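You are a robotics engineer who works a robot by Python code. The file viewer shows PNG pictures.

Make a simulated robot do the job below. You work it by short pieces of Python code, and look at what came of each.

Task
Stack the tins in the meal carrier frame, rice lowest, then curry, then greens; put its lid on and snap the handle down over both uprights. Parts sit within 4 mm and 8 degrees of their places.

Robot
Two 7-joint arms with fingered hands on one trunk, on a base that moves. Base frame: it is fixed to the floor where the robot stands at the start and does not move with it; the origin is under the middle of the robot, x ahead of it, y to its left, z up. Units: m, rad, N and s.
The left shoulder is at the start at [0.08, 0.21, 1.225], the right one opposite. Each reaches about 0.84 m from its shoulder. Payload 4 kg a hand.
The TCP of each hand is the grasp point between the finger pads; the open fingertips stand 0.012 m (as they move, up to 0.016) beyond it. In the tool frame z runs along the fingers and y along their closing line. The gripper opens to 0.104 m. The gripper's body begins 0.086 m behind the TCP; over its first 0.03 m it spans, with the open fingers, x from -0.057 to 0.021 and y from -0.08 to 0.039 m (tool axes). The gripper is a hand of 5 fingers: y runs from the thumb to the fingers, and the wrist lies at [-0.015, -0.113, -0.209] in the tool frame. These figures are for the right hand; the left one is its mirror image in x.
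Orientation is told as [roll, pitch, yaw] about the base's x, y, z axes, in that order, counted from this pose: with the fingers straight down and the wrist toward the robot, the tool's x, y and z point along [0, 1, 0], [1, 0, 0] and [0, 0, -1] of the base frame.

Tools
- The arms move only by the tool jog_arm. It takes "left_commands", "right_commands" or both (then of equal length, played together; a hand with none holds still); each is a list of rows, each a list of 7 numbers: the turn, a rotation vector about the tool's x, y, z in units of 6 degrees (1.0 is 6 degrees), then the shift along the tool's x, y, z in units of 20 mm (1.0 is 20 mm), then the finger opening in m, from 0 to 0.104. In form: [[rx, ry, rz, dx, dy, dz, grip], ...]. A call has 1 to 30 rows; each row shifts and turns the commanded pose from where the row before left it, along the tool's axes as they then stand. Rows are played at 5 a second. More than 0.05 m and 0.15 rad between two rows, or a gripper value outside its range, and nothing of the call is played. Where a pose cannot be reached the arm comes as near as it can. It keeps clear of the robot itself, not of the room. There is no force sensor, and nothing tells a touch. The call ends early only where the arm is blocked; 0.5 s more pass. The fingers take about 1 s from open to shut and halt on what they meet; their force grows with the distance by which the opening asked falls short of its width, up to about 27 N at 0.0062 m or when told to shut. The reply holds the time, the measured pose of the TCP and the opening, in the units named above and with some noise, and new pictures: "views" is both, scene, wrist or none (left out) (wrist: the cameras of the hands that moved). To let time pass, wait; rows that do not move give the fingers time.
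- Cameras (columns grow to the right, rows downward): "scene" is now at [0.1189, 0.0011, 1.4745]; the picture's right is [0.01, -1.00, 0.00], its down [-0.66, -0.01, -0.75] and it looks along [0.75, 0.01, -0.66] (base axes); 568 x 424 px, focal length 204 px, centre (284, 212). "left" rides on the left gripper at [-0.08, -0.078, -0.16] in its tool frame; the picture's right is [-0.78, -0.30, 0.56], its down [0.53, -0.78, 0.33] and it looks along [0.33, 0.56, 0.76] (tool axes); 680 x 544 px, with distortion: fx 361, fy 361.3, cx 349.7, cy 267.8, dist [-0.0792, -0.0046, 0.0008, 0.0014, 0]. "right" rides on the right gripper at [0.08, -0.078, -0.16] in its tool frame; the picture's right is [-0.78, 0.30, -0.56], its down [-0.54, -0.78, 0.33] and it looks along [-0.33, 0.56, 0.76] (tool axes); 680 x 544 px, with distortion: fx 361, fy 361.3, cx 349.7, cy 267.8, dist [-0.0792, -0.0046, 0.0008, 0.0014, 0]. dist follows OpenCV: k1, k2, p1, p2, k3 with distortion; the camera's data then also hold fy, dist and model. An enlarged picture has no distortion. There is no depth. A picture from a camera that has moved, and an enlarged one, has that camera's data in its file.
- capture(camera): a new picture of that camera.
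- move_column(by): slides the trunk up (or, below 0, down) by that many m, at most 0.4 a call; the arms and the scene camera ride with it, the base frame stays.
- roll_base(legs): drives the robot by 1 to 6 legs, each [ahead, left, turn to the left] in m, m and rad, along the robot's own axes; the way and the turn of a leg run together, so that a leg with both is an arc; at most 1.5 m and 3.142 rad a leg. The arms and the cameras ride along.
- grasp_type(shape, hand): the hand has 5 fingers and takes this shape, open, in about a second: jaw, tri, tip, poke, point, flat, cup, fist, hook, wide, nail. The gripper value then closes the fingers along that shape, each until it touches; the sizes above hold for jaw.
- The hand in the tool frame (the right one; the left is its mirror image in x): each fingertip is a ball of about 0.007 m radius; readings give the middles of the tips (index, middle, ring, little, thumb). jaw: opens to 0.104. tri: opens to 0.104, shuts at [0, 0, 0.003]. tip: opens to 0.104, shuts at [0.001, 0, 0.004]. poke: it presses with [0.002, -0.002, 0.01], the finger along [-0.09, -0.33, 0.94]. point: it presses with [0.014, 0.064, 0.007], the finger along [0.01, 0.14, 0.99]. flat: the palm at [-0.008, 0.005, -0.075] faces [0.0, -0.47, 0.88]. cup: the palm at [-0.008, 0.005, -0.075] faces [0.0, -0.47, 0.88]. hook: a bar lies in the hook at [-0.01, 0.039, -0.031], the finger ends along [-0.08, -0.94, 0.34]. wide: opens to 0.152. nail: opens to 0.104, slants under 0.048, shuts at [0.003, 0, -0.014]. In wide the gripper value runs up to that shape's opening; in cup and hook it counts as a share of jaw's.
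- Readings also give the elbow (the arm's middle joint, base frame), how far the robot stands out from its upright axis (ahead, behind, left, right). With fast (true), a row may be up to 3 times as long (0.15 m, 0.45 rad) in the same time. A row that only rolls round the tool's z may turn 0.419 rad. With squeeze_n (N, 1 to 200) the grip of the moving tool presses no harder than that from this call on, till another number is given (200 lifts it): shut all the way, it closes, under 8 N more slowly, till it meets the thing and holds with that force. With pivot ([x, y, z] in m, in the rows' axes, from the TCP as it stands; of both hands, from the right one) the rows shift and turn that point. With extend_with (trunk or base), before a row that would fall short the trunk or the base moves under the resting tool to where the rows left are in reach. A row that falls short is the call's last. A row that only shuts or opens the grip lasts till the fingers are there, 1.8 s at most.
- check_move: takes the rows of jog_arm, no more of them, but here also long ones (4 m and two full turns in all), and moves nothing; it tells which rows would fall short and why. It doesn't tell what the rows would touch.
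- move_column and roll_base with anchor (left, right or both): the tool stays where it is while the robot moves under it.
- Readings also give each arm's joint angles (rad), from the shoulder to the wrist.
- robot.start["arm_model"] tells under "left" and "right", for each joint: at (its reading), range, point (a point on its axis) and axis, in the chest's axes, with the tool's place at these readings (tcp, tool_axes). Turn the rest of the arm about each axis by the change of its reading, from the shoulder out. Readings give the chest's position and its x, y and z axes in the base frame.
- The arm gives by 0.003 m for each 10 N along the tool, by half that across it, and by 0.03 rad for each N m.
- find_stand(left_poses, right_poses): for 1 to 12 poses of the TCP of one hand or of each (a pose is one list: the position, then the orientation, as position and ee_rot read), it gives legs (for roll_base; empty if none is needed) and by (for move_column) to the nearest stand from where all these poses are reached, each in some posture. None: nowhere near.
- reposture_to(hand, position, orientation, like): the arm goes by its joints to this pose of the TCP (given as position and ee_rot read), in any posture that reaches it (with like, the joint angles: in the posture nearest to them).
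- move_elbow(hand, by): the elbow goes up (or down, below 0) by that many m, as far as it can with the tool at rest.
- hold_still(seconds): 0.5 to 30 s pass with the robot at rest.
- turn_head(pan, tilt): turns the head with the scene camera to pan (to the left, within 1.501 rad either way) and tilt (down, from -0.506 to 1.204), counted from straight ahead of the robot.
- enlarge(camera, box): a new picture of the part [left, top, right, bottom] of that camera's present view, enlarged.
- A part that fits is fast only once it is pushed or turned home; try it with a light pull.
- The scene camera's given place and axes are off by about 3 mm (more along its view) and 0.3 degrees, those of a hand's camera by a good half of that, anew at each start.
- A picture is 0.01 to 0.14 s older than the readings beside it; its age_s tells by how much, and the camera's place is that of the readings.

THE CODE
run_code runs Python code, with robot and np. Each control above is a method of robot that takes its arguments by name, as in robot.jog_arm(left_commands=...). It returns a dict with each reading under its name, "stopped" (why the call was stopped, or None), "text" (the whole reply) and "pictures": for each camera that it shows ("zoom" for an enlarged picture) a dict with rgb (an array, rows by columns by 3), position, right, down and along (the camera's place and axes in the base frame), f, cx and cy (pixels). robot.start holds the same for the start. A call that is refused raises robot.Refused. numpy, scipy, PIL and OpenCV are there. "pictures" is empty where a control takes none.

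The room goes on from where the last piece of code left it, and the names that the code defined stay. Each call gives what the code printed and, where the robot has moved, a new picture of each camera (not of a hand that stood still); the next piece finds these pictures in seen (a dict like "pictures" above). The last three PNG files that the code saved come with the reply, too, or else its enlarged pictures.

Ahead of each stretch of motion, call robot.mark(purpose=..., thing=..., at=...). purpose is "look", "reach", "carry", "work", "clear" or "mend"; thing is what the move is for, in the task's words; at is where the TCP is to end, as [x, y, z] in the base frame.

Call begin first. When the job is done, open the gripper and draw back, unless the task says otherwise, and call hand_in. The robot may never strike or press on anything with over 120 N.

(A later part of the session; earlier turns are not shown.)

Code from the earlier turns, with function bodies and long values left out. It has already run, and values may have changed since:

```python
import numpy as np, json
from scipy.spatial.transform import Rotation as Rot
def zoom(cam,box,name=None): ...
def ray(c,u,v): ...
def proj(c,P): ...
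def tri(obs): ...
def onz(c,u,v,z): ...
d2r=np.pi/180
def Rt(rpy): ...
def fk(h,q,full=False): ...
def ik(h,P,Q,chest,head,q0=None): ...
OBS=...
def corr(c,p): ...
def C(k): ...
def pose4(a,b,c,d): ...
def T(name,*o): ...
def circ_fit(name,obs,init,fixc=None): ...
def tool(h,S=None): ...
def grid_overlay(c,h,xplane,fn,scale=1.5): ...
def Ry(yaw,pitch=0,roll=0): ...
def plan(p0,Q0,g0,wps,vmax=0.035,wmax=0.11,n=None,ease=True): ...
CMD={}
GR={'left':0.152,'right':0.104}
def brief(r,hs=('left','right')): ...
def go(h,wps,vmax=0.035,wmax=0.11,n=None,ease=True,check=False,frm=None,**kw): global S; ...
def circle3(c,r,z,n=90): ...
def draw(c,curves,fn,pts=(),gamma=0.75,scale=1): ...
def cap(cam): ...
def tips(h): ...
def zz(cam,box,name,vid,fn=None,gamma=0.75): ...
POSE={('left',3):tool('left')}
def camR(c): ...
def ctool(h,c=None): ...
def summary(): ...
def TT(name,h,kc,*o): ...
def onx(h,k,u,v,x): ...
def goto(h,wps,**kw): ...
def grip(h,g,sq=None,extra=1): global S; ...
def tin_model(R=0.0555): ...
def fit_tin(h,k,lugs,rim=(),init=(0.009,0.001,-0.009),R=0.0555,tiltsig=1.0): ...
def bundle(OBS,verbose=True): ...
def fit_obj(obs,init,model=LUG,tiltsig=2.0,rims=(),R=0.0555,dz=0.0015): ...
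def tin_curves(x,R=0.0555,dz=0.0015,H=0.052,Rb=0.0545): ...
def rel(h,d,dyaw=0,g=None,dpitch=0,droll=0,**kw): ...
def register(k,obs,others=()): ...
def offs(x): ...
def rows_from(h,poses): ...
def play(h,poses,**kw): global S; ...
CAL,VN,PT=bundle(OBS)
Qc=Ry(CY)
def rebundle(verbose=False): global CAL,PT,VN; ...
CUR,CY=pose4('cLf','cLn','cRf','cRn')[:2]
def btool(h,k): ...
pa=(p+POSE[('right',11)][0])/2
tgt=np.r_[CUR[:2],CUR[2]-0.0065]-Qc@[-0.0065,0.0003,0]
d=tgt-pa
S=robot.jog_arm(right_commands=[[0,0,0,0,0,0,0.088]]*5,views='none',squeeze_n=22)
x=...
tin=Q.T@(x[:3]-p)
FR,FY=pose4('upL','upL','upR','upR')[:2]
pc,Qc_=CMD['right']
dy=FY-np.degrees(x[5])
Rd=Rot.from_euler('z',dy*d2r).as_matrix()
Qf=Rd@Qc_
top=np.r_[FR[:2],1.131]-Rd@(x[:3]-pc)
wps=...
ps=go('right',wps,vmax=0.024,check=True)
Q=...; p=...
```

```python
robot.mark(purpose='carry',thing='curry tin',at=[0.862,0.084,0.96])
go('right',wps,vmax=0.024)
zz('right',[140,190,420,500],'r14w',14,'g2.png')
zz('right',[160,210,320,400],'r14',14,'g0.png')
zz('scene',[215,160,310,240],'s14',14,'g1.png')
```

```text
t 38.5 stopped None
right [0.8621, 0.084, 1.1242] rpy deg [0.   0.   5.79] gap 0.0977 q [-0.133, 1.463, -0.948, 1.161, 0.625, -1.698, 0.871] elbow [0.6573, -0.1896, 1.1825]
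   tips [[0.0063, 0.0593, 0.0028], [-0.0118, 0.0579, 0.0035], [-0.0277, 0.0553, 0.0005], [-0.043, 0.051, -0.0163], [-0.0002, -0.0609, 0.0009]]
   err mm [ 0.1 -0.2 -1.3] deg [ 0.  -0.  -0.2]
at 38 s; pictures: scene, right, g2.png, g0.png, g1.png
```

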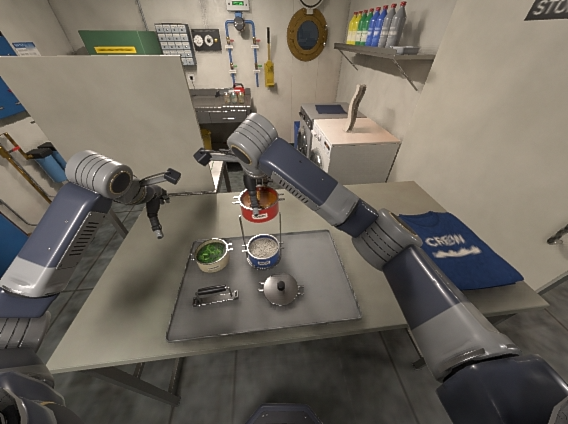

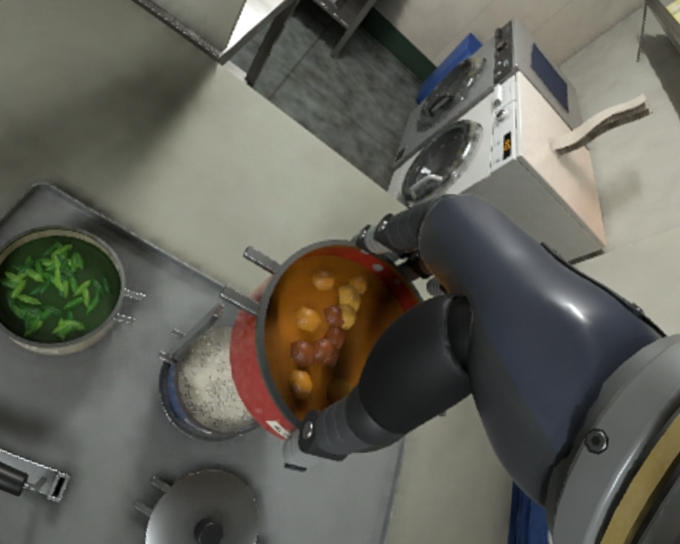

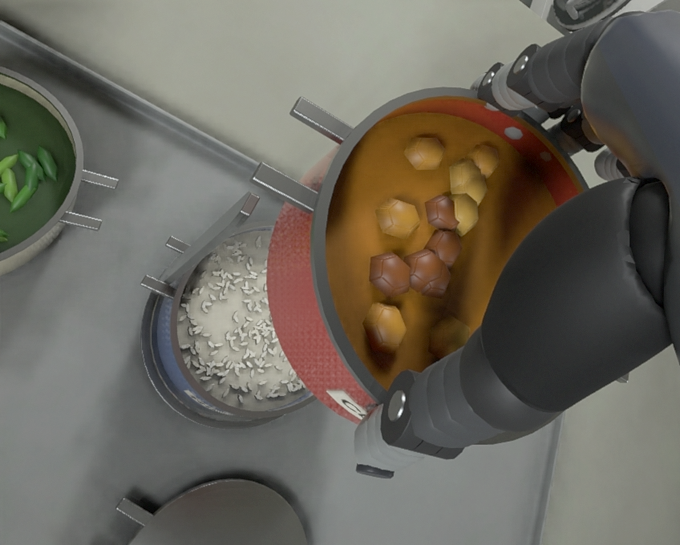

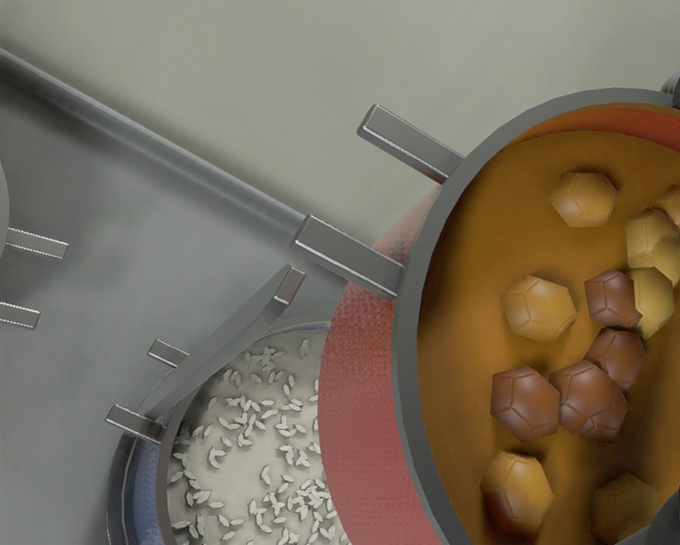

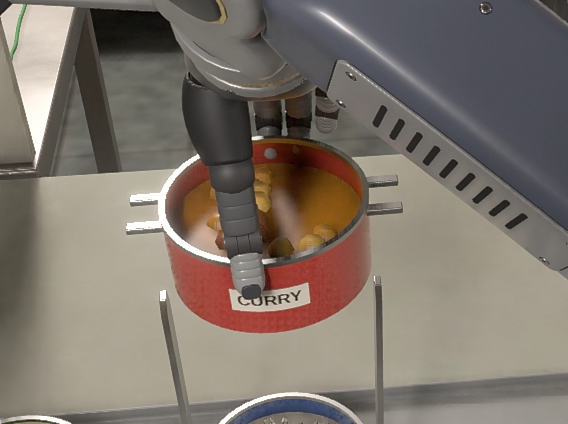

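```python
OBS['upL']=[('s10',145,60),('s14',163,293),('r14',290,284)]
OBS['upR'].append(('s14',378,279))
OBS['gRf'].append(('r14',66,250));OBS['gRn'].append(('r14',38,319))
OBS['R_Lf']=[('s10',164,238),('s9',177,239),('r14',152,347)];OBS['R_Ln']=[('s10',162,271),('s9',175,268),('r14',110,412)]
rebundle();summary();print(pose4('R_Lf','R_Ln','R_Rf','R_Rn'),VN[('right',14)],VN[('scene',14)])
x=fit_obj([('Lf','s14',130,198),('Ln','s14',126,227),('Rf','s14',397,179),('Rn','s14',402,206),('Lf','r14',369,116),('Ln','r14',303,228)],[0.863,0.078,1.13,7]);offs(x)
```

```text
scene [-0.0002  0.0005  0.0016  0.0019  0.0009 -0.0012]
left [-0.0021  0.0009 -0.0045 -0.0008 -0.0007  0.0014]
right [-0.0004  0.0013 -0.0009 -0.0022  0.0004 -0.    ]
curry [ 0.885  -0.0989  0.912 ] 0.97 0.1436
rice [ 0.721  -0.1419  0.9129] -74.87 0.1434
greens [0.8413 0.2548 0.9115] 19.31 0.143
lid [0.7312 0.0135 0.8727] -4.78 0.1432
frame [0.8601 0.0779 1.0675] 6.43 0.1212
handle [0.6959 0.2096 0.8779] 11.47 0.1211
(array([0.8605, 0.078 , 0.9164]), np.float64(7.074449360871938), np.float64(0.14261882106663396), np.float64(0.02349547746442682)) [ 0.001  -0.0003  0.0004  0.0003  0.0007  0.    ] [-0.0001  0.0002  0.     -0.0003 -0.0002 -0.0001]
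obj [0.8614 0.0765 1.1264] [-0.69 -0.88  6.59] res [ 1.  -0.4  1.4 -1.2  0.4 -0.1  0.1  0.1 -0.6 -0.1 -0.4 -0.  -0.3 -0.4]
offset in frame axes mm [ 1.1 -1.5 58.9] world [ 1.2 -1.3 58.9] yaw 0.16
at 38 s; pictures: none, as the robot has not moved
```

```python
p0,Q0=CMD['right']
go('right',[(p0+[-0.001,0.0013,-0.012],Q0,0.088),(p0+[-0.001,0.0013,-0.08],Q0,0.088)],vmax=0.012)
zz('right',[140,190,420,500],'r15w',15,'g2.png')
zz('right',[160,210,320,400],'r15',15,'g0.png')
zz('scene',[215,180,310,260],'s15',15,'g1.png')
```

```text
t 40.7 stopped None
right [0.86, 0.0872, 1.0458] rpy deg [0.06 0.   5.79] gap 0.0977 q [-0.099, 1.309, -1.03, 1.215, 0.555, -1.588, 0.932] elbow [0.6468, -0.2007, 1.1345]
   tips [[0.0063, 0.0593, 0.0028], [-0.0118, 0.0579, 0.0035], [-0.0277, 0.0553, 0.0005], [-0.043, 0.051, -0.0163], [-0.0002, -0.0609, 0.0009]]
   err mm [-1.   1.7  0.3] deg [ 0.06  0.01 -0.2 ]
at 41 s; pictures: scene, right, g2.png, g0.png, g1.png
```

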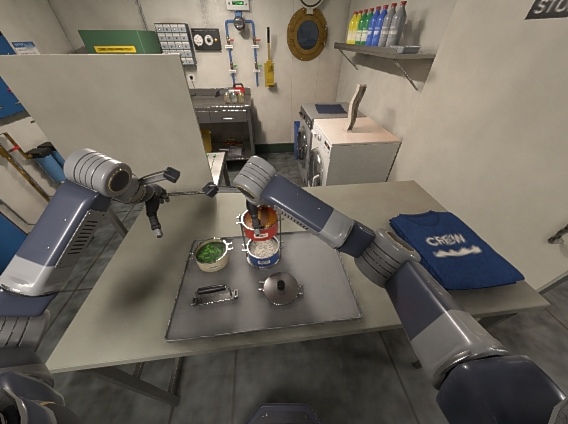

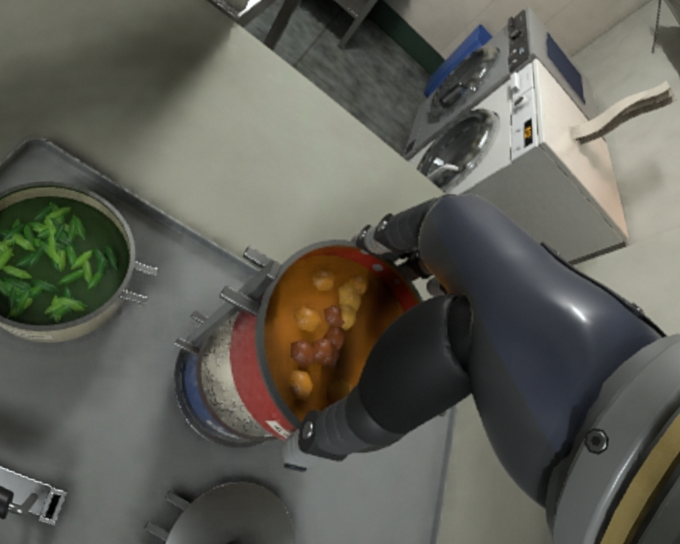

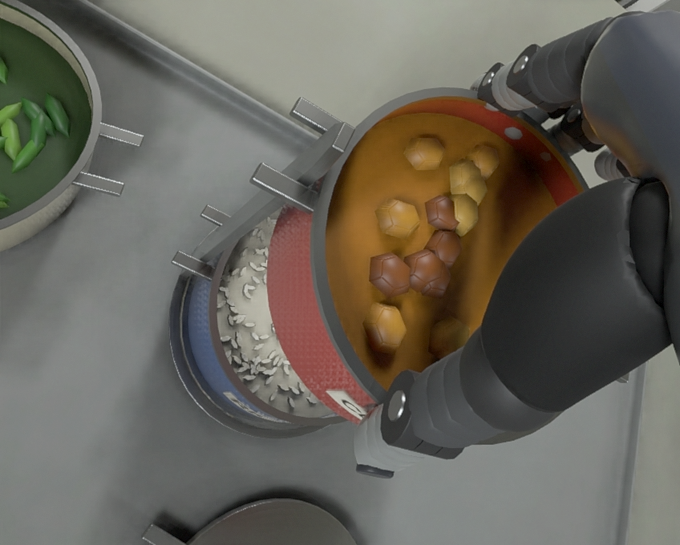

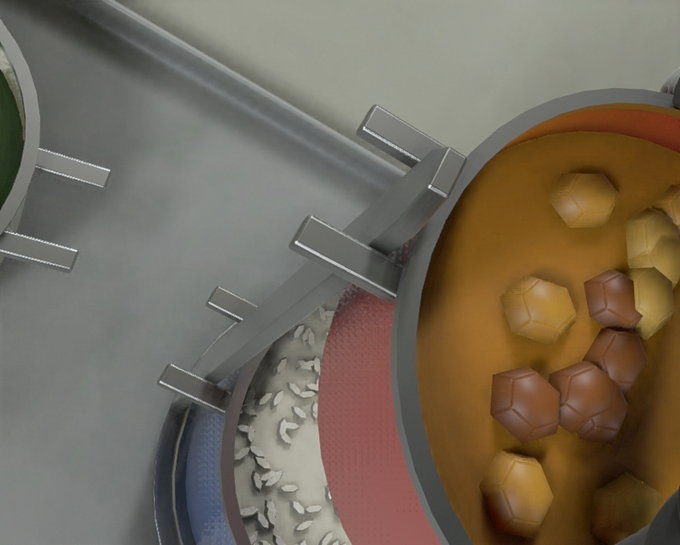

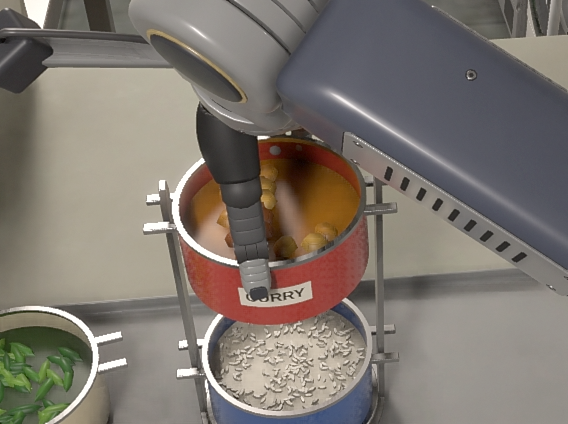

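```python
register('r15',[('upL',448,173),('gRf',108,178),('gRn',74,260),('R_Lf',213,294),('R_Ln',163,373)])
register('s15',[('upL',162,184),('gRf',121,335),('gRn',125,362),('R_Lf',179,344),('R_Ln',177,372),('R_Rf',394,327),('R_Rn',398,355)])
x=fit_obj([('Lf','s15',146,198),('Ln','s15',143,227),('Rn','s15',396,206),('Lf','r15',369,117),('Ln','r15',303,229)],[0.863,0.078,1.05,7]);offs(x)
RS=pose4('R_Lf','R_Ln','R_Rf','R_Rn')[0];print(x[:3]-RS)
```

```text
reg r15 [-0.0013 -0.0013  0.0002 -0.0003  0.0004 -0.0008] [-1.3 -1.5 -0.5  0.4  0.7 -0.8 -0.1  1.9  1.3  0.3]
reg s15 [-0.0001 -0.0001  0.0002  0.0003 -0.      0.0001] [-0.   0.3  0.4 -0.3  1.5 -0.5 -0.7 -0.6 -0.5  0.6 -0.4  0.1 -0.5  0.1]
obj [0.8602 0.0792 1.0482] [-0.96 -0.32  6.43] res [ 0.4 -0.3  0.4 -0.5  0.5  0.1 -0.3 -0.1 -0.1  0.  -0.5 -0.2]
offset in frame axes mm [  0.3   1.4 -19.3] world [  0.1   1.4 -19.3] yaw -0.0
[-0.0002  0.0013  0.1317]
at 41 s; pictures: none, as the robot has not moved
```

```python
rel('right',[0.0002,-0.0012,-0.073],vmax=0.012)
zz('right',[140,190,420,500],'r16w',16,'g2.png')
zz('right',[160,210,320,400],'r16',16,'g0.png')
zz('scene',[215,195,310,275],'s16',16,'g1.png')
```

```text
t 42.8 stopped None
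right [0.8616, 0.0845, 0.9735] rpy deg [ 0.06 -0.06  5.79] gap 0.0976 q [-0.066, 1.168, -1.107, 1.223, 0.473, -1.464, 0.976] elbow [0.633, -0.2093, 1.095]
   tips [[0.0063, 0.0593, 0.0028], [-0.0118, 0.0579, 0.0035], [-0.0277, 0.0553, 0.0005], [-0.043, 0.051, -0.0163], [-0.0002, -0.0609, 0.0009]]
   err mm [0.4 0.2 1. ] deg [ 0.06 -0.05 -0.2 ]
at 43 s; pictures: scene, right, g2.png, g0.png, g1.png
```

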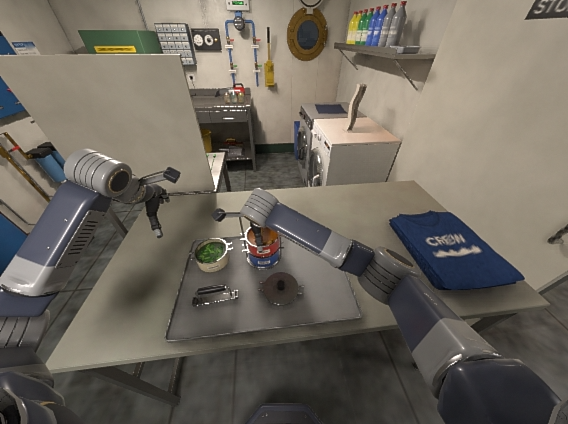

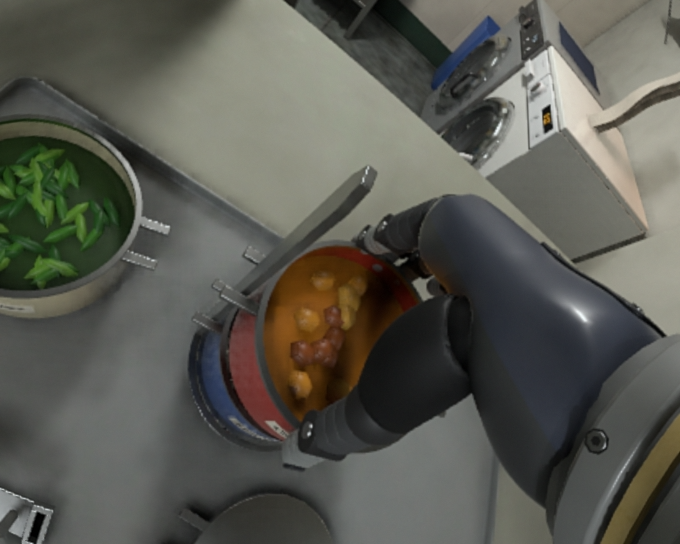

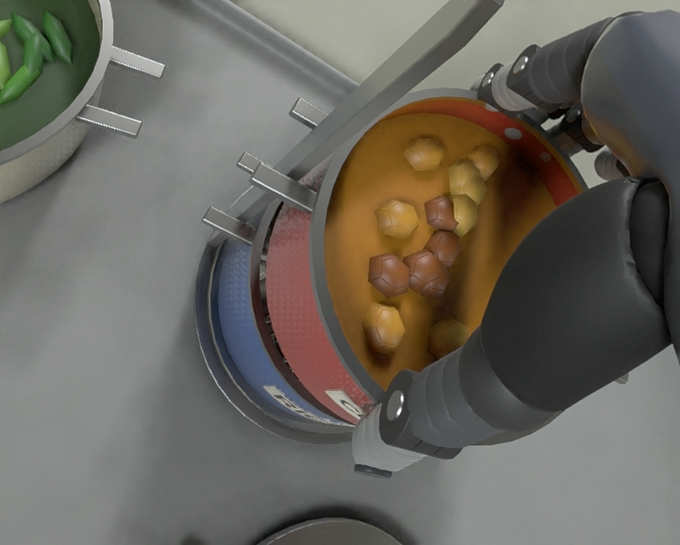

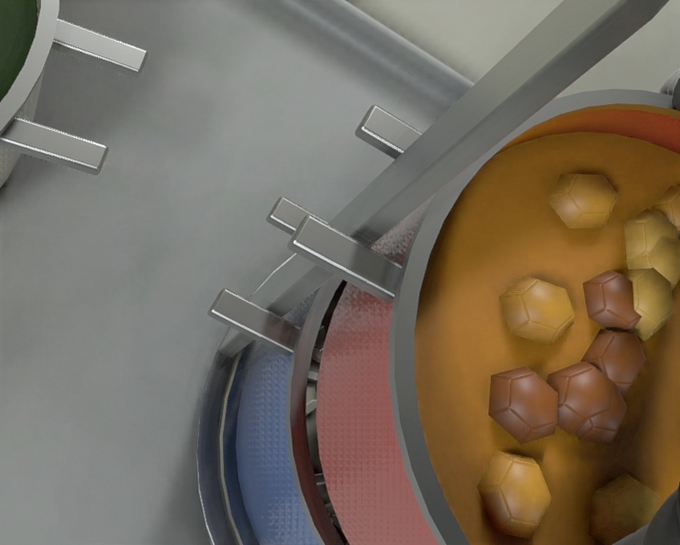

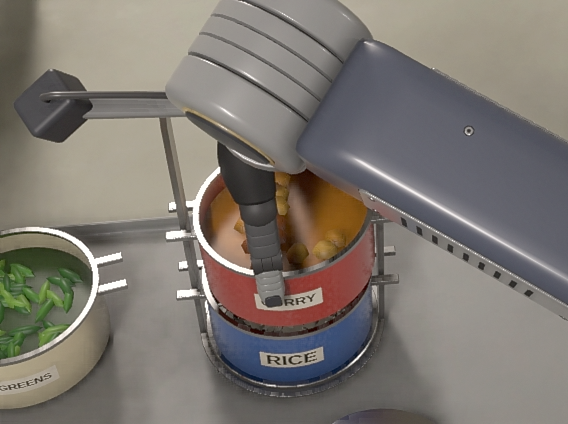

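```python
register('r16',[('gRf',143,60),('gRn',103,158),('R_Lf',276,206),('R_Ln',217,300)])
register('s16',[('gRf',121,256),('gRn',125,283),('R_Lf',179,264),('R_Ln',177,293),('R_Rf',394,248),('R_Rn',398,276)])
x=fit_obj([('Lf','s16',169,205),('Ln','s16',166,234),('Lf','r16',367,117),('Ln','r16',301,229)],[0.863,0.078,0.975,6.4],tiltsig=0.7);offs(x);print(x[:3]-RS)
draw(C('s16'),tin_curves(x,dz=0.004,H=0.05)+tin_curves(np.r_[RS,0,0,6.6*d2r],dz=0.004,H=0.05),'g0.png',scale=2)
```

```text
reg r16 [ 0.0003 -0.0001  0.0003 -0.      0.0002  0.0002] [-0.   0.5  0.3 -1.6 -0.6  1.1  0.4 -0. ]
reg s16 [-0.0001 -0.0001  0.0002  0.0002  0.      0.0001] [ 0.5 -0.4  1.5 -0.6 -0.6  0.3 -0.4  0.5 -0.5  0.  -0.6 -0. ]
obj [0.8584 0.0761 0.9754] [0.   0.12 6.31] res [-0.8  0.5 -0.1  0.5  0.4 -0.1  0.   0.   0.   0.2]
offset in frame axes mm [ -1.9  -1.6 -92.1] world [ -1.7  -1.8 -92.1] yaw -0.13
[-0.002  -0.0019  0.0589]
at 43 s; pictures: g0.png
```

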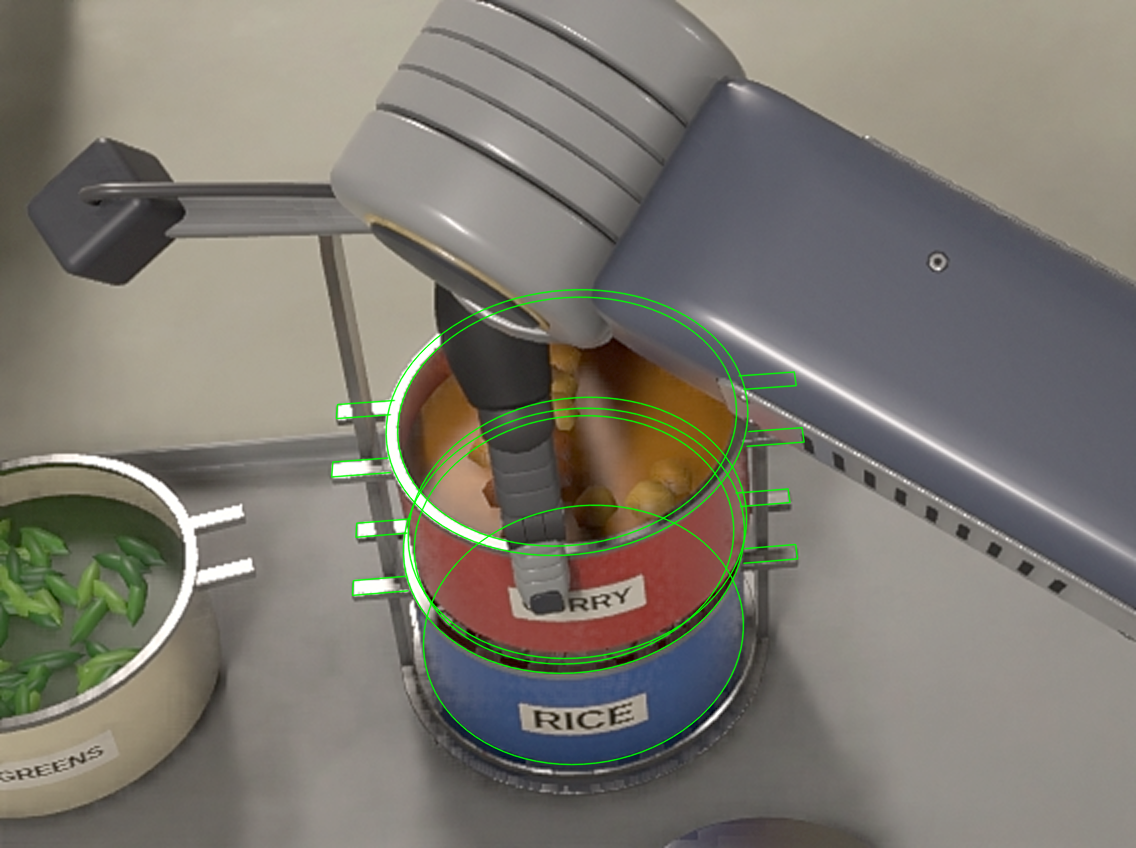

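```python
p0,Q0=CMD['right']
play('right',[(p0+[0.001,0.0012,-0.0025],Q0,0.088),(p0+[0.0012,0.0014,-0.0065],Q0,0.088),(p0+[0.0012,0.0014,-0.0098],Q0,0.088)])
zz('right',[140,190,420,500],'r17w',17,'g2.png')
zz('right',[160,210,320,400],'r17',17,'g0.png')
zz('scene',[215,195,310,275],'s17',17,'g1.png')
```

```text
t 43.8 stopped None
right [0.8597, 0.0855, 0.9635] rpy deg [0.06 0.   5.79] gap 0.0972 q [-0.072, 1.15, -1.112, 1.208, 0.461, -1.442, 0.981] elbow [0.6311, -0.2118, 1.0932]
   tips [[0.0058, 0.0578, 0.003], [-0.0112, 0.057, 0.0043], [-0.0269, 0.054, 0.0016], [-0.043, 0.051, -0.0163], [0.0001, -0.0622, 0.0011]]
   err mm [-2.7 -0.2  0.8] deg [ 0.06  0.01 -0.2 ]
at 44 s; pictures: scene, right, g2.png, g0.png, g1.png
```

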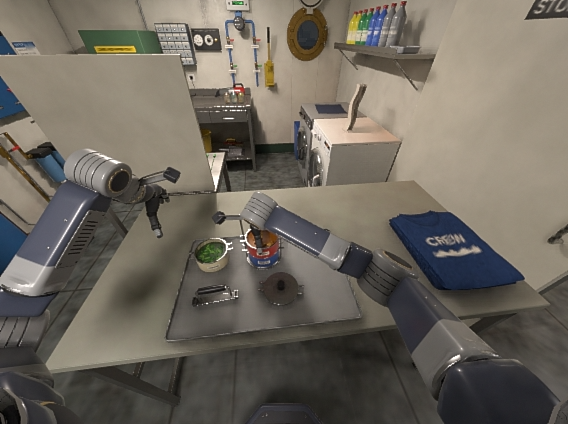

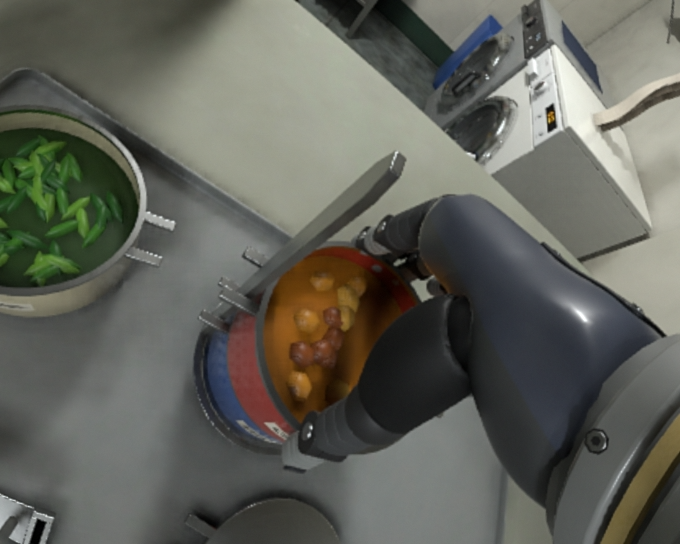

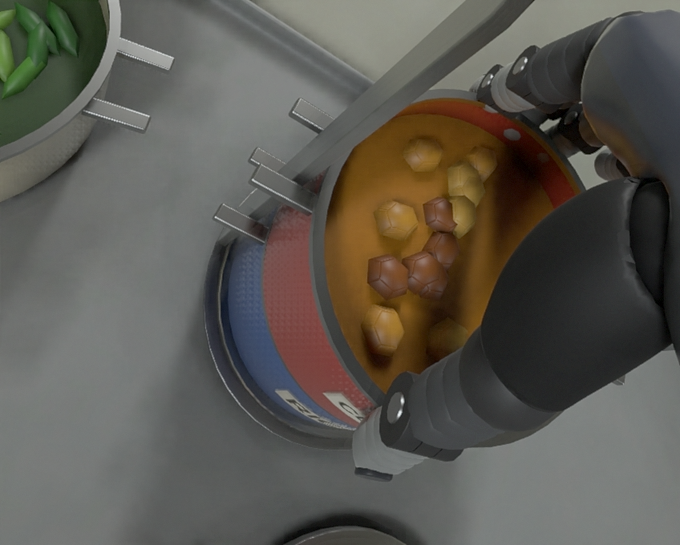

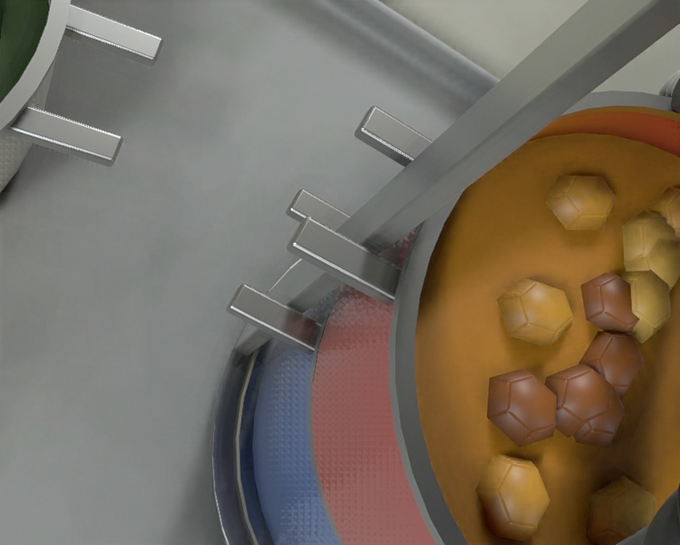

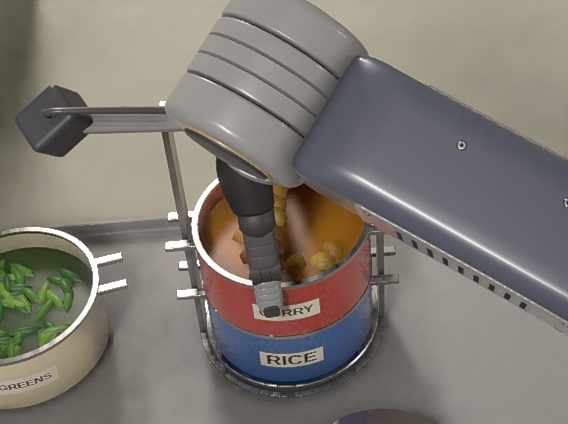

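```python
register('r17',[('gRf',157,48),('gRn',117,148),('R_Lf',297,199),('R_Ln',236,297)])
register('s17',[('gRf',121,256),('gRn',125,283),('R_Lf',179,264),('R_Ln',177,293),('R_Rf',394,248),('R_Rn',398,276)])
x=fit_obj([('Lf','s17',169,215),('Ln','s17',165,244),('Lf','r17',367,118),('Ln','r17',301,230)],[0.863,0.078,0.975,6.4],tiltsig=0.7);offs(x);print(x[:3]-RS)
LID,LY=pose4('lLf','lLn','lRf','lRn')[:2]
p0,Q0=CMD['right']
wps=[(p0+[0,0,0.09],Q0,0.128),(p0+[-0.012,-0.045,0.14],Q0,0.12),([0.79,-0.17,1.08],Ry(-2),0.11)]
GR['right']=0.128
ps=go('right',wps,check=True)
for p,Q in ps: print(p)
```

```text
reg r17 [-0.0005  0.0013  0.0004 -0.0007 -0.0001  0.    ] [ 0.9  0.3  0.4 -0.7 -1.6  1.4  0.  -0.4]
reg s17 [-0.0001 -0.0001  0.0002  0.0002  0.      0.0001] [ 0.5 -0.4  1.5 -0.6 -0.6  0.3 -0.4  0.5 -0.5  0.  -0.6 -0. ]
obj [0.8587 0.078  0.9654] [0.   0.3  6.23] res [-1.5  1.   0.1  0.9  0.7 -0.4 -0.1  0.2  0.   0.4]
offset in frame axes mm [  -1.4    0.3 -102.1] world [  -1.4    0.1 -102.1] yaw -0.2
[-0.0017  0.      0.0489]
13 rows every row is in reach
right fingertips at the last pose, as now bent (base frame): [[0.847, -0.166, 1.078], [0.845, -0.183, 1.077], [0.841, -0.199, 1.08], [0.838, -0.215, 1.097], [0.726, -0.168, 1.08]]
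[0.8624 0.0857 0.9761]
[0.8624 0.0857 1.0033]
[0.8624 0.0857 1.0361]
[0.8615 0.0822 1.0663]
[0.8549 0.0573 1.096 ]
[0.8474 0.0299 1.1027]
[0.8399 0.0026 1.1025]
[ 0.8316 -0.0266  1.1015]
[ 0.8227 -0.058   1.0994]
[ 0.813  -0.0916  1.0956]
[ 0.8025 -0.1276  1.0897]
[ 0.7941 -0.1562  1.0835]
[ 0.79 -0.17  1.08]
at 44 s; pictures: scene
```

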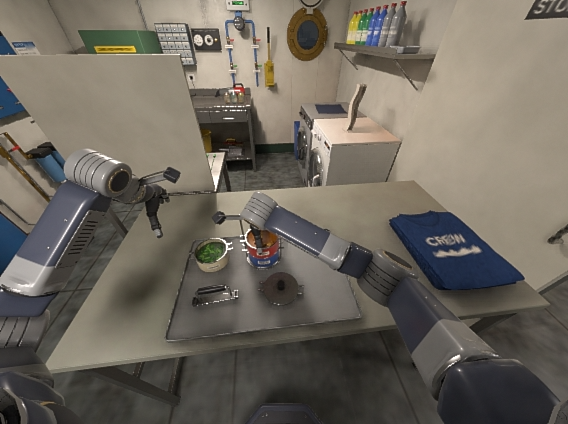

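```python
robot.mark(purpose='clear',thing='curry tin',at=[0.76,-0.14,1.08])
grip('right',0.128)
wps=[(p0+[0,0,0.09],Q0,0.128),(p0+[-0.015,-0.045,0.138],Q0,0.12),([0.76,-0.14,1.08],Ry(-3),0.104)]
go('right',wps)
zz('scene',[215,205,310,276],'s18',18,'g0.png')
zz('right',[20,0,260,220],'r18',18,'g1.png')
```

```text
t 45.1 stopped None
right [0.8598, 0.0855, 0.9639] rpy deg [ 0.   -0.06  5.79] gap 0.1268 q [-0.073, 1.152, -1.112, 1.206, 0.459, -1.442, 0.979] elbow [0.6311, -0.2118, 1.0932]
   tips [[0.006, 0.0709, -0.0037], [-0.0111, 0.0704, -0.0021], [-0.0282, 0.0719, -0.0061], [-0.0426, 0.0638, -0.0241], [-0.0005, -0.0719, -0.0054]]
t 48.2 stopped None
right [0.7591, -0.1404, 1.082] rpy deg [-0.06 -0.11 -2.81] gap 0.1035 q [0.681, 1.367, -1.131, 1.981, 0.909, -1.798, 1.065] elbow [0.5749, -0.409, 1.1538]
   tips [[0.006, 0.0598, 0.0028], [-0.0114, 0.0598, 0.0037], [-0.0281, 0.06, 0.0001], [-0.0435, 0.0564, -0.0207], [0.0001, -0.0603, 0.0016]]
   err mm [-0.9 -0.4  2. ] deg [-0.06 -0.11  0.19]
at 48 s; pictures: scene, right, g0.png, g1.png
```

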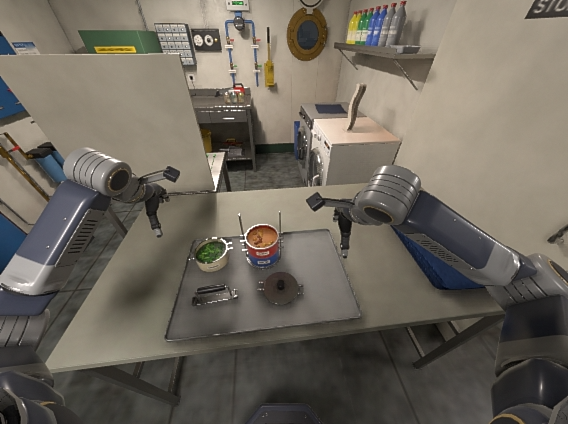

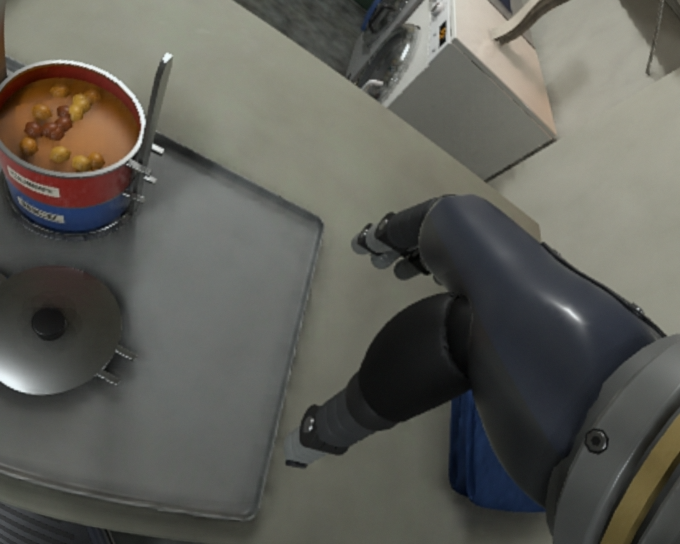

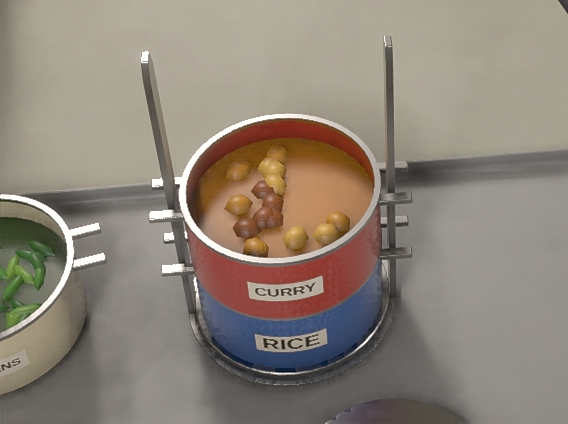

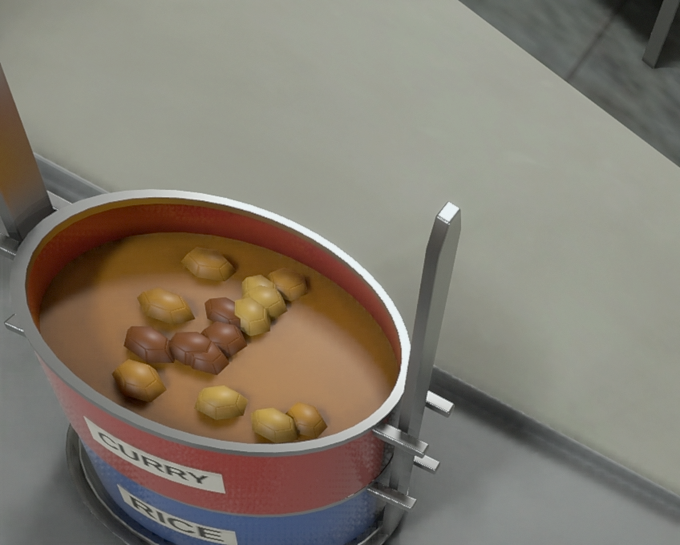

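```python
GRN,GY=pose4('gLf','gLn','gRf','gRn')[:2]
Qg=Ry(GY)
gG=np.r_[GRN[:2],GRN[2]-0.0055]-Qg@[0.0065,-0.0005,0];print(gG,GY)
wps=[(gG+[-0.002,0.012,0.07],Qg,0.133),(gG+[0,0,0.03],Qg,0.131),(gG,Qg,0.129)]
ps=go('left',wps,vmax=0.028,check=True)
for p,Q in ps: print(p)
robot.mark(purpose='reach',thing='greens tin',at=[float(v) for v in gG])
go('left',wps,vmax=0.028)
zz('left',[280,190,560,500],'l19',19,'g0.png')
zz('scene',[165,205,260,285],'s19',19,'g1.png')
```

```text
[0.844  0.2489 0.906 ] 19.30633260467347
10 rows every row is in reach
left fingertips at the last pose, as now bent (base frame): [[0.916, 0.267, 0.912], [0.911, 0.284, 0.911], [0.907, 0.3, 0.914], [0.897, 0.312, 0.934], [0.774, 0.224, 0.912]]
[0.8266 0.3374 1.0743]
[0.8298 0.322  1.0615]
[0.8336 0.3037 1.0432]
[0.8368 0.2878 1.0236]
[0.8395 0.2744 1.0029]
[0.8415 0.2633 0.9815]
[0.8432 0.2536 0.9585]
[0.844  0.2489 0.9337]
[0.844  0.2489 0.9149]
[0.844  0.2489 0.906 ]
t 50.9 stopped None
left [0.8436, 0.2483, 0.9055] rpy deg [-0.06  0.06 19.02] gap 0.1296 q [0.86, 0.881, -1.295, 1.625, 0.368, -1.401, 0.888] elbow [0.4945, 0.3971, 1.0291]
   tips [[-0.0059, 0.0711, -0.0051], [0.011, 0.072, -0.004], [0.0271, 0.0729, -0.0079], [0.0435, 0.0689, -0.0279], [0.0003, -0.072, -0.0057]]
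   err mm [-0.4 -0.6 -0.5] deg [-0.07  0.04 -0.28]
at 51 s; pictures: scene, left, g0.png, g1.png
```

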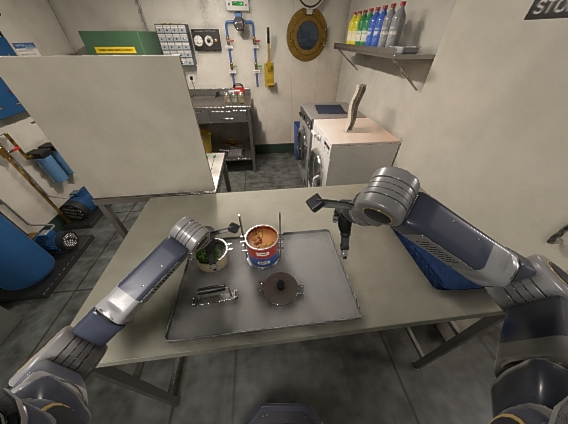

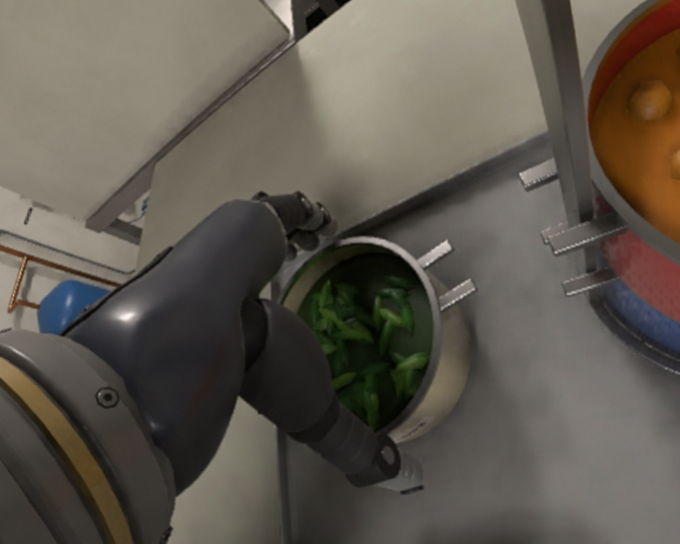

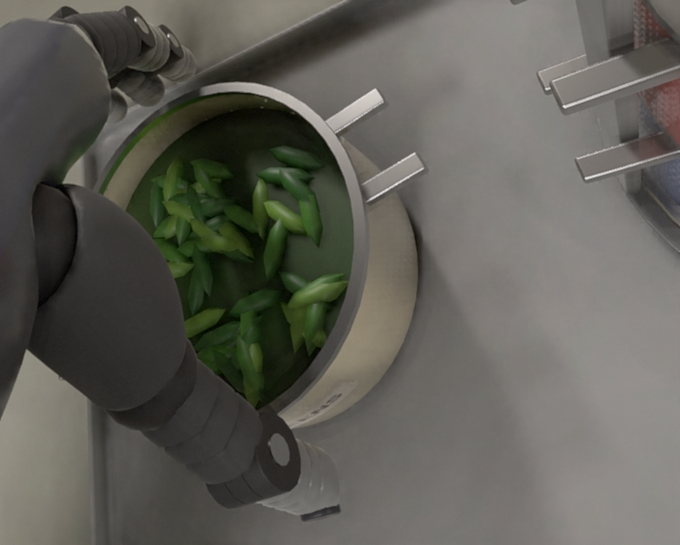

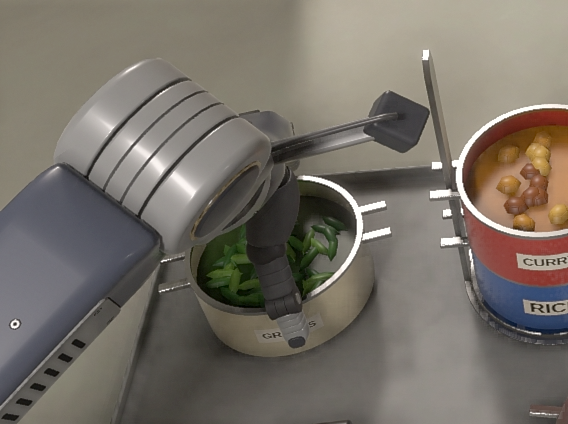

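```python
S=robot.jog_arm(left_commands=[[0,0,0,0,0,0,0.088]]*5,views='none',squeeze_n=22);GR['left']=0.088;brief(S,('left',))
zz('left',[280,190,560,500],'l20',20,'g2.png')
robot.mark(purpose='carry',thing='greens tin',at=[0.861,0.072,1.01])
rel('left',[0,0,0.035],vmax=0.015)
zz('left',[280,190,560,500],'l21',21,'g0.png')
zz('scene',[165,205,260,285],'s21',21,'g1.png')
```

```text
t 52.7 stopped None
left [0.845, 0.2479, 0.9086] rpy deg [-0.29 -0.29 18.91] gap 0.1043 q [0.86, 0.883, -1.292, 1.627, 0.37, -1.4, 0.887] elbow [0.4969, 0.3948, 1.0322]
   tips [[-0.006, 0.0609, 0.0019], [0.0113, 0.0592, 0.0042], [0.0277, 0.0562, -0.0003], [0.0432, 0.0515, -0.0173], [-0.0002, -0.0622, 0.0017]]
t 54.2 stopped None
left [0.8454, 0.2499, 0.9402] rpy deg [-0.17  0.11 19.02] gap 0.1043 q [0.838, 0.939, -1.229, 1.66, 0.426, -1.485, 0.871] elbow [0.5084, 0.3998, 1.0462]
   tips [[-0.0072, 0.0596, 0.0013], [0.0108, 0.058, 0.0036], [0.026, 0.0563, 0.0002], [0.0432, 0.0515, -0.0173], [-0.0002, -0.0622, 0.0017]]
   err mm [ 1.4  1.  -0.8] deg [-0.2   0.05 -0.28]
at 54 s; pictures: scene, left, g2.png, g0.png, g1.png
```

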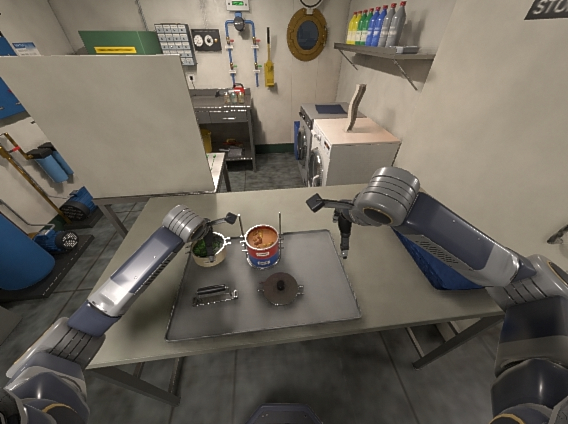

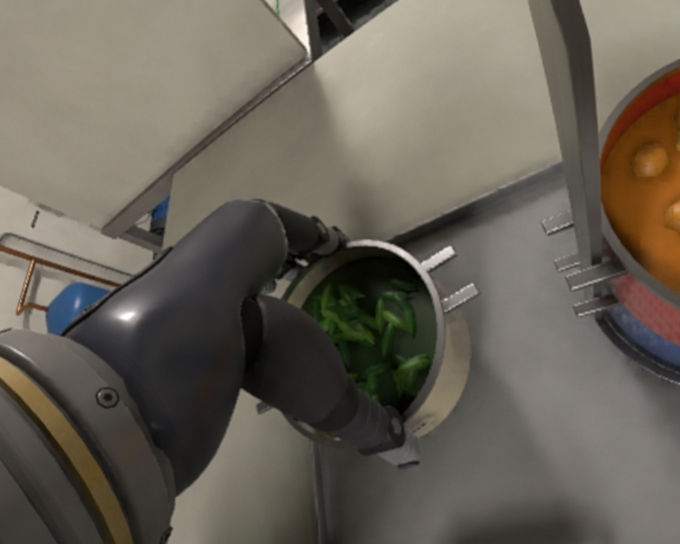

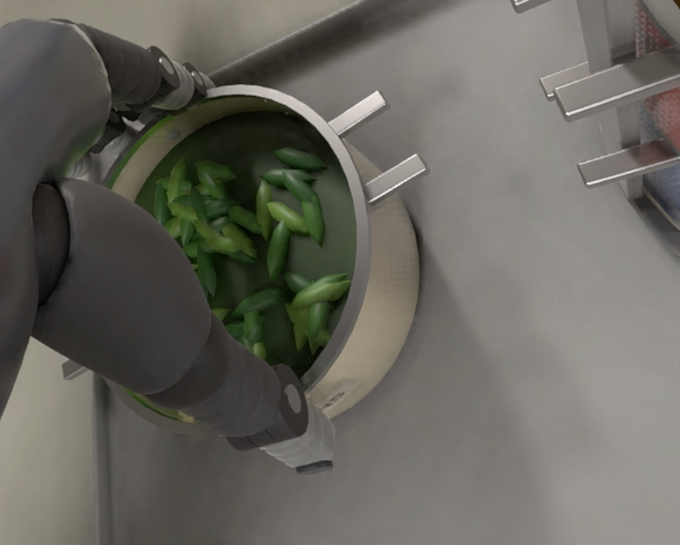

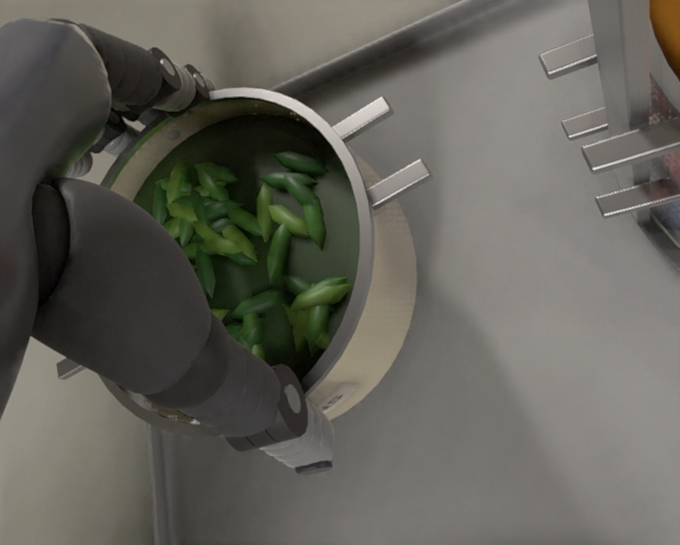

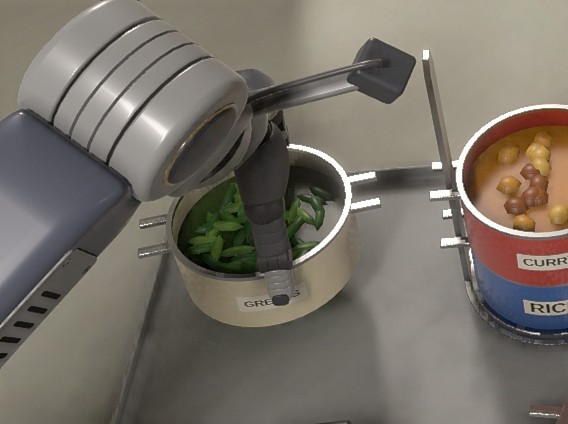

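```python
OBS['R_Lf']+=[('l19',541,76),('l21',565,126),('s19',442,213),('s21',442,213),('r17',297,199),('r16',276,206)]
OBS['R_Ln']+=[('l19',580,168),('l21',599,205),('s19',440,242),('s21',440,242),('r17',236,297),('r16',217,300)]
OBS['C_Lf']=[('l21',544,63),('s21',432,165),('s19',432,165),('s18',152,182)]
OBS['C_Ln']=[('l19',556,95),('l21',586,157),('s21',429,194),('s19',429,194),('s18',149,215)]
OBS['C_Rf']=[('s18',407,163),('r18',450,405)]
OBS['C_Rn']=[('s18',411,196),('r18',425,446)]
OBS['R_Rf']+=[('s18',407,218),('r18',437,463)];OBS['R_Rn']+=[('s18',411,250),('r18',413,500)]
OBS['upL']+=[('s18',145,57),('s19',425,54),('s21',425,54)];OBS['upR']+=[('s18',388,41),('r18',449,212)]
OBS['gRf']+=[('l19',380,94),('s19',385,205),('s18',100,227),('r16',143,60),('r17',157,48)];OBS['gRn']+=[('l19',419,159),('s19',389,232),('s18',105,257),('r16',103,158),('r17',117,148)]
rebundle(True);summary();print(pose4('R_Lf','R_Ln','R_Rf','R_Rn'));print(pose4('C_Lf','C_Ln','C_Rf','C_Rn'));print([PT[k] for k in ['C_Lf','C_Ln','C_Rf','C_Rn']])
x=fit_obj([('Lf','s21',139,222),('Ln','s21',138,251),('Rf','s21',374,175),('Rn','s21',379,202),('Rf','l21',387,103),('Rn','l21',426,166),('Ln','l21',58,369)],[0.841,0.255,0.945,19],tiltsig=4)
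p,Q=btool('left','l21');print(p,Q.T@(x[:3]-p))
```

```text
scene [-0.0003  0.0008  0.0018  0.0029  0.0009 -0.0005]
left [-0.002   0.0013 -0.0045 -0.     -0.0016  0.0017]
right [-0.0003  0.0014 -0.0008 -0.0018  0.0003  0.0004]
('left', 0) [ 0.     -0.0002 -0.0004  0.0002 -0.0003  0.0005]
('left', 1) [-0.0001  0.0004  0.0002 -0.0005 -0.0002 -0.0001]
('left', 3) [-0.0005  0.0002 -0.0001 -0.0001 -0.0002 -0.    ]
('left', 6) [-0.0001  0.     -0.0002 -0.0001  0.0003 -0.    ]
('left', 7) [ 0.0012  0.0001 -0.0004  0.0003  0.0006 -0.0005]
('left', 9) [-0.0006 -0.0013  0.0007  0.0004 -0.0004  0.    ]
('left', 19) [-0.0004  0.0002  0.0004 -0.0002 -0.0001  0.0001]
('left', 21) [ 0.0009  0.0006 -0.0005 -0.0002  0.0002  0.0001]
('right', 0) [-0.0001  0.0005 -0.0008 -0.0004  0.0002 -0.0006]
('right', 1) [-0.0008  0.      0.0003 -0.0001 -0.0008  0.0005]
('right', 9) [-0.0002 -0.      0.0001  0.0004  0.0001  0.0001]
('right', 10) [-0.0002 -0.0002 -0.0003  0.0001 -0.0006 -0.    ]
('right', 11) [-0.0006 -0.0002 -0.0001 -0.     -0.0002  0.0003]
('right', 14) [ 0.001  -0.0006  0.0004  0.0004  0.0007  0.    ]
('right', 16) [ 0.0004 -0.0005  0.0001  0.0002  0.0002  0.    ]
('right', 17) [-0.0003  0.0009  0.0001 -0.0004 -0.0001 -0.0001]
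('right', 18) [ 0.0007  0.0001 -0.0001 -0.0003  0.0005 -0.0002]
('scene', 0) [ 0.0001  0.0002  0.0001 -0.0003  0.0001 -0.0004]
('scene', 1) [ 0.     -0.0001 -0.0003 -0.     -0.0001  0.0001]
('scene', 6) [ 0.      0.0003 -0.0001 -0.0004 -0.     -0.0001]
('scene', 9) [-0.      0.      0.0002  0.0001  0.0001  0.0003]
('scene', 10) [-0.     -0.0001 -0.0001  0.0001 -0.      0.0002]
('scene', 14) [-0.0002  0.0003 -0.     -0.0004 -0.0002 -0.0001]
('scene', 18) [-0.0001 -0.0003  0.0001  0.0003 -0.0002 -0.0001]
('scene', 19) [ 0.0001 -0.0002  0.0001  0.0004  0.0002  0.    ]
('scene', 21) [ 0.0001 -0.0001  0.0001  0.0002  0.0002  0.    ]
  res cRf s_c [-3.3 -0.5]
  res gRf r_frame [-1.1  2.4]
  res gRn r_frame [-0.8  2.6]
  res R_Lf l19 [-0.2  2.9]
  res f3m l3_c [ 0.8 -4.9]
  res f3r l3_c [-5.8  2.5]
  res f11m r11_c [ 3.3 -1. ]
  res f11r r11_c [-1.4  7.4]
scene [-0.0003  0.0008  0.0018  0.0029  0.0009 -0.0005]
left [-0.002   0.0013 -0.0045 -0.     -0.0016  0.0017]
right [-0.0003  0.0014 -0.0008 -0.0018  0.0003  0.0004]
curry [ 0.8852 -0.0987  0.9121] 0.97 0.1435
rice [ 0.7212 -0.1416  0.9128] -74.87 0.1434
greens [0.8416 0.2551 0.9117] 19.3 0.143
lid [0.7315 0.0137 0.8727] -4.79 0.1432
frame [0.8603 0.078  1.0675] 6.35 0.1212
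handle [0.6962 0.2099 0.8779] 11.45 0.1211
(array([0.8608, 0.0782, 0.9166]), np.float64(6.886835038487149), np.float64(0.1425677750947984), np.float64(0.0239934190358563))
(array([0.8588, 0.0782, 0.9657]), np.float64(7.2052717425779775), np.float64(0.1425973802969861), np.float64(0.023539637385097907))
[array([0.8616, 0.1501, 0.9669]), array([0.8381, 0.1478, 0.9663]), array([0.8788, 0.0086, 0.9661]), array([0.8567, 0.0063, 0.9633])]
obj [0.8418 0.2572 0.9438] [ 2.56  0.05 18.67] res [ 0.   0.3 -0.4  0.9  1.1  0.2  0.7  0.  -0.  -0.6 -0.4  0.4 -0.4 -0.3  0.6  0. ]
[0.8443 0.2501 0.9408] [ 0.0075 -0.0001 -0.0031]
at 54 s; pictures: none, as the robot has not moved
```

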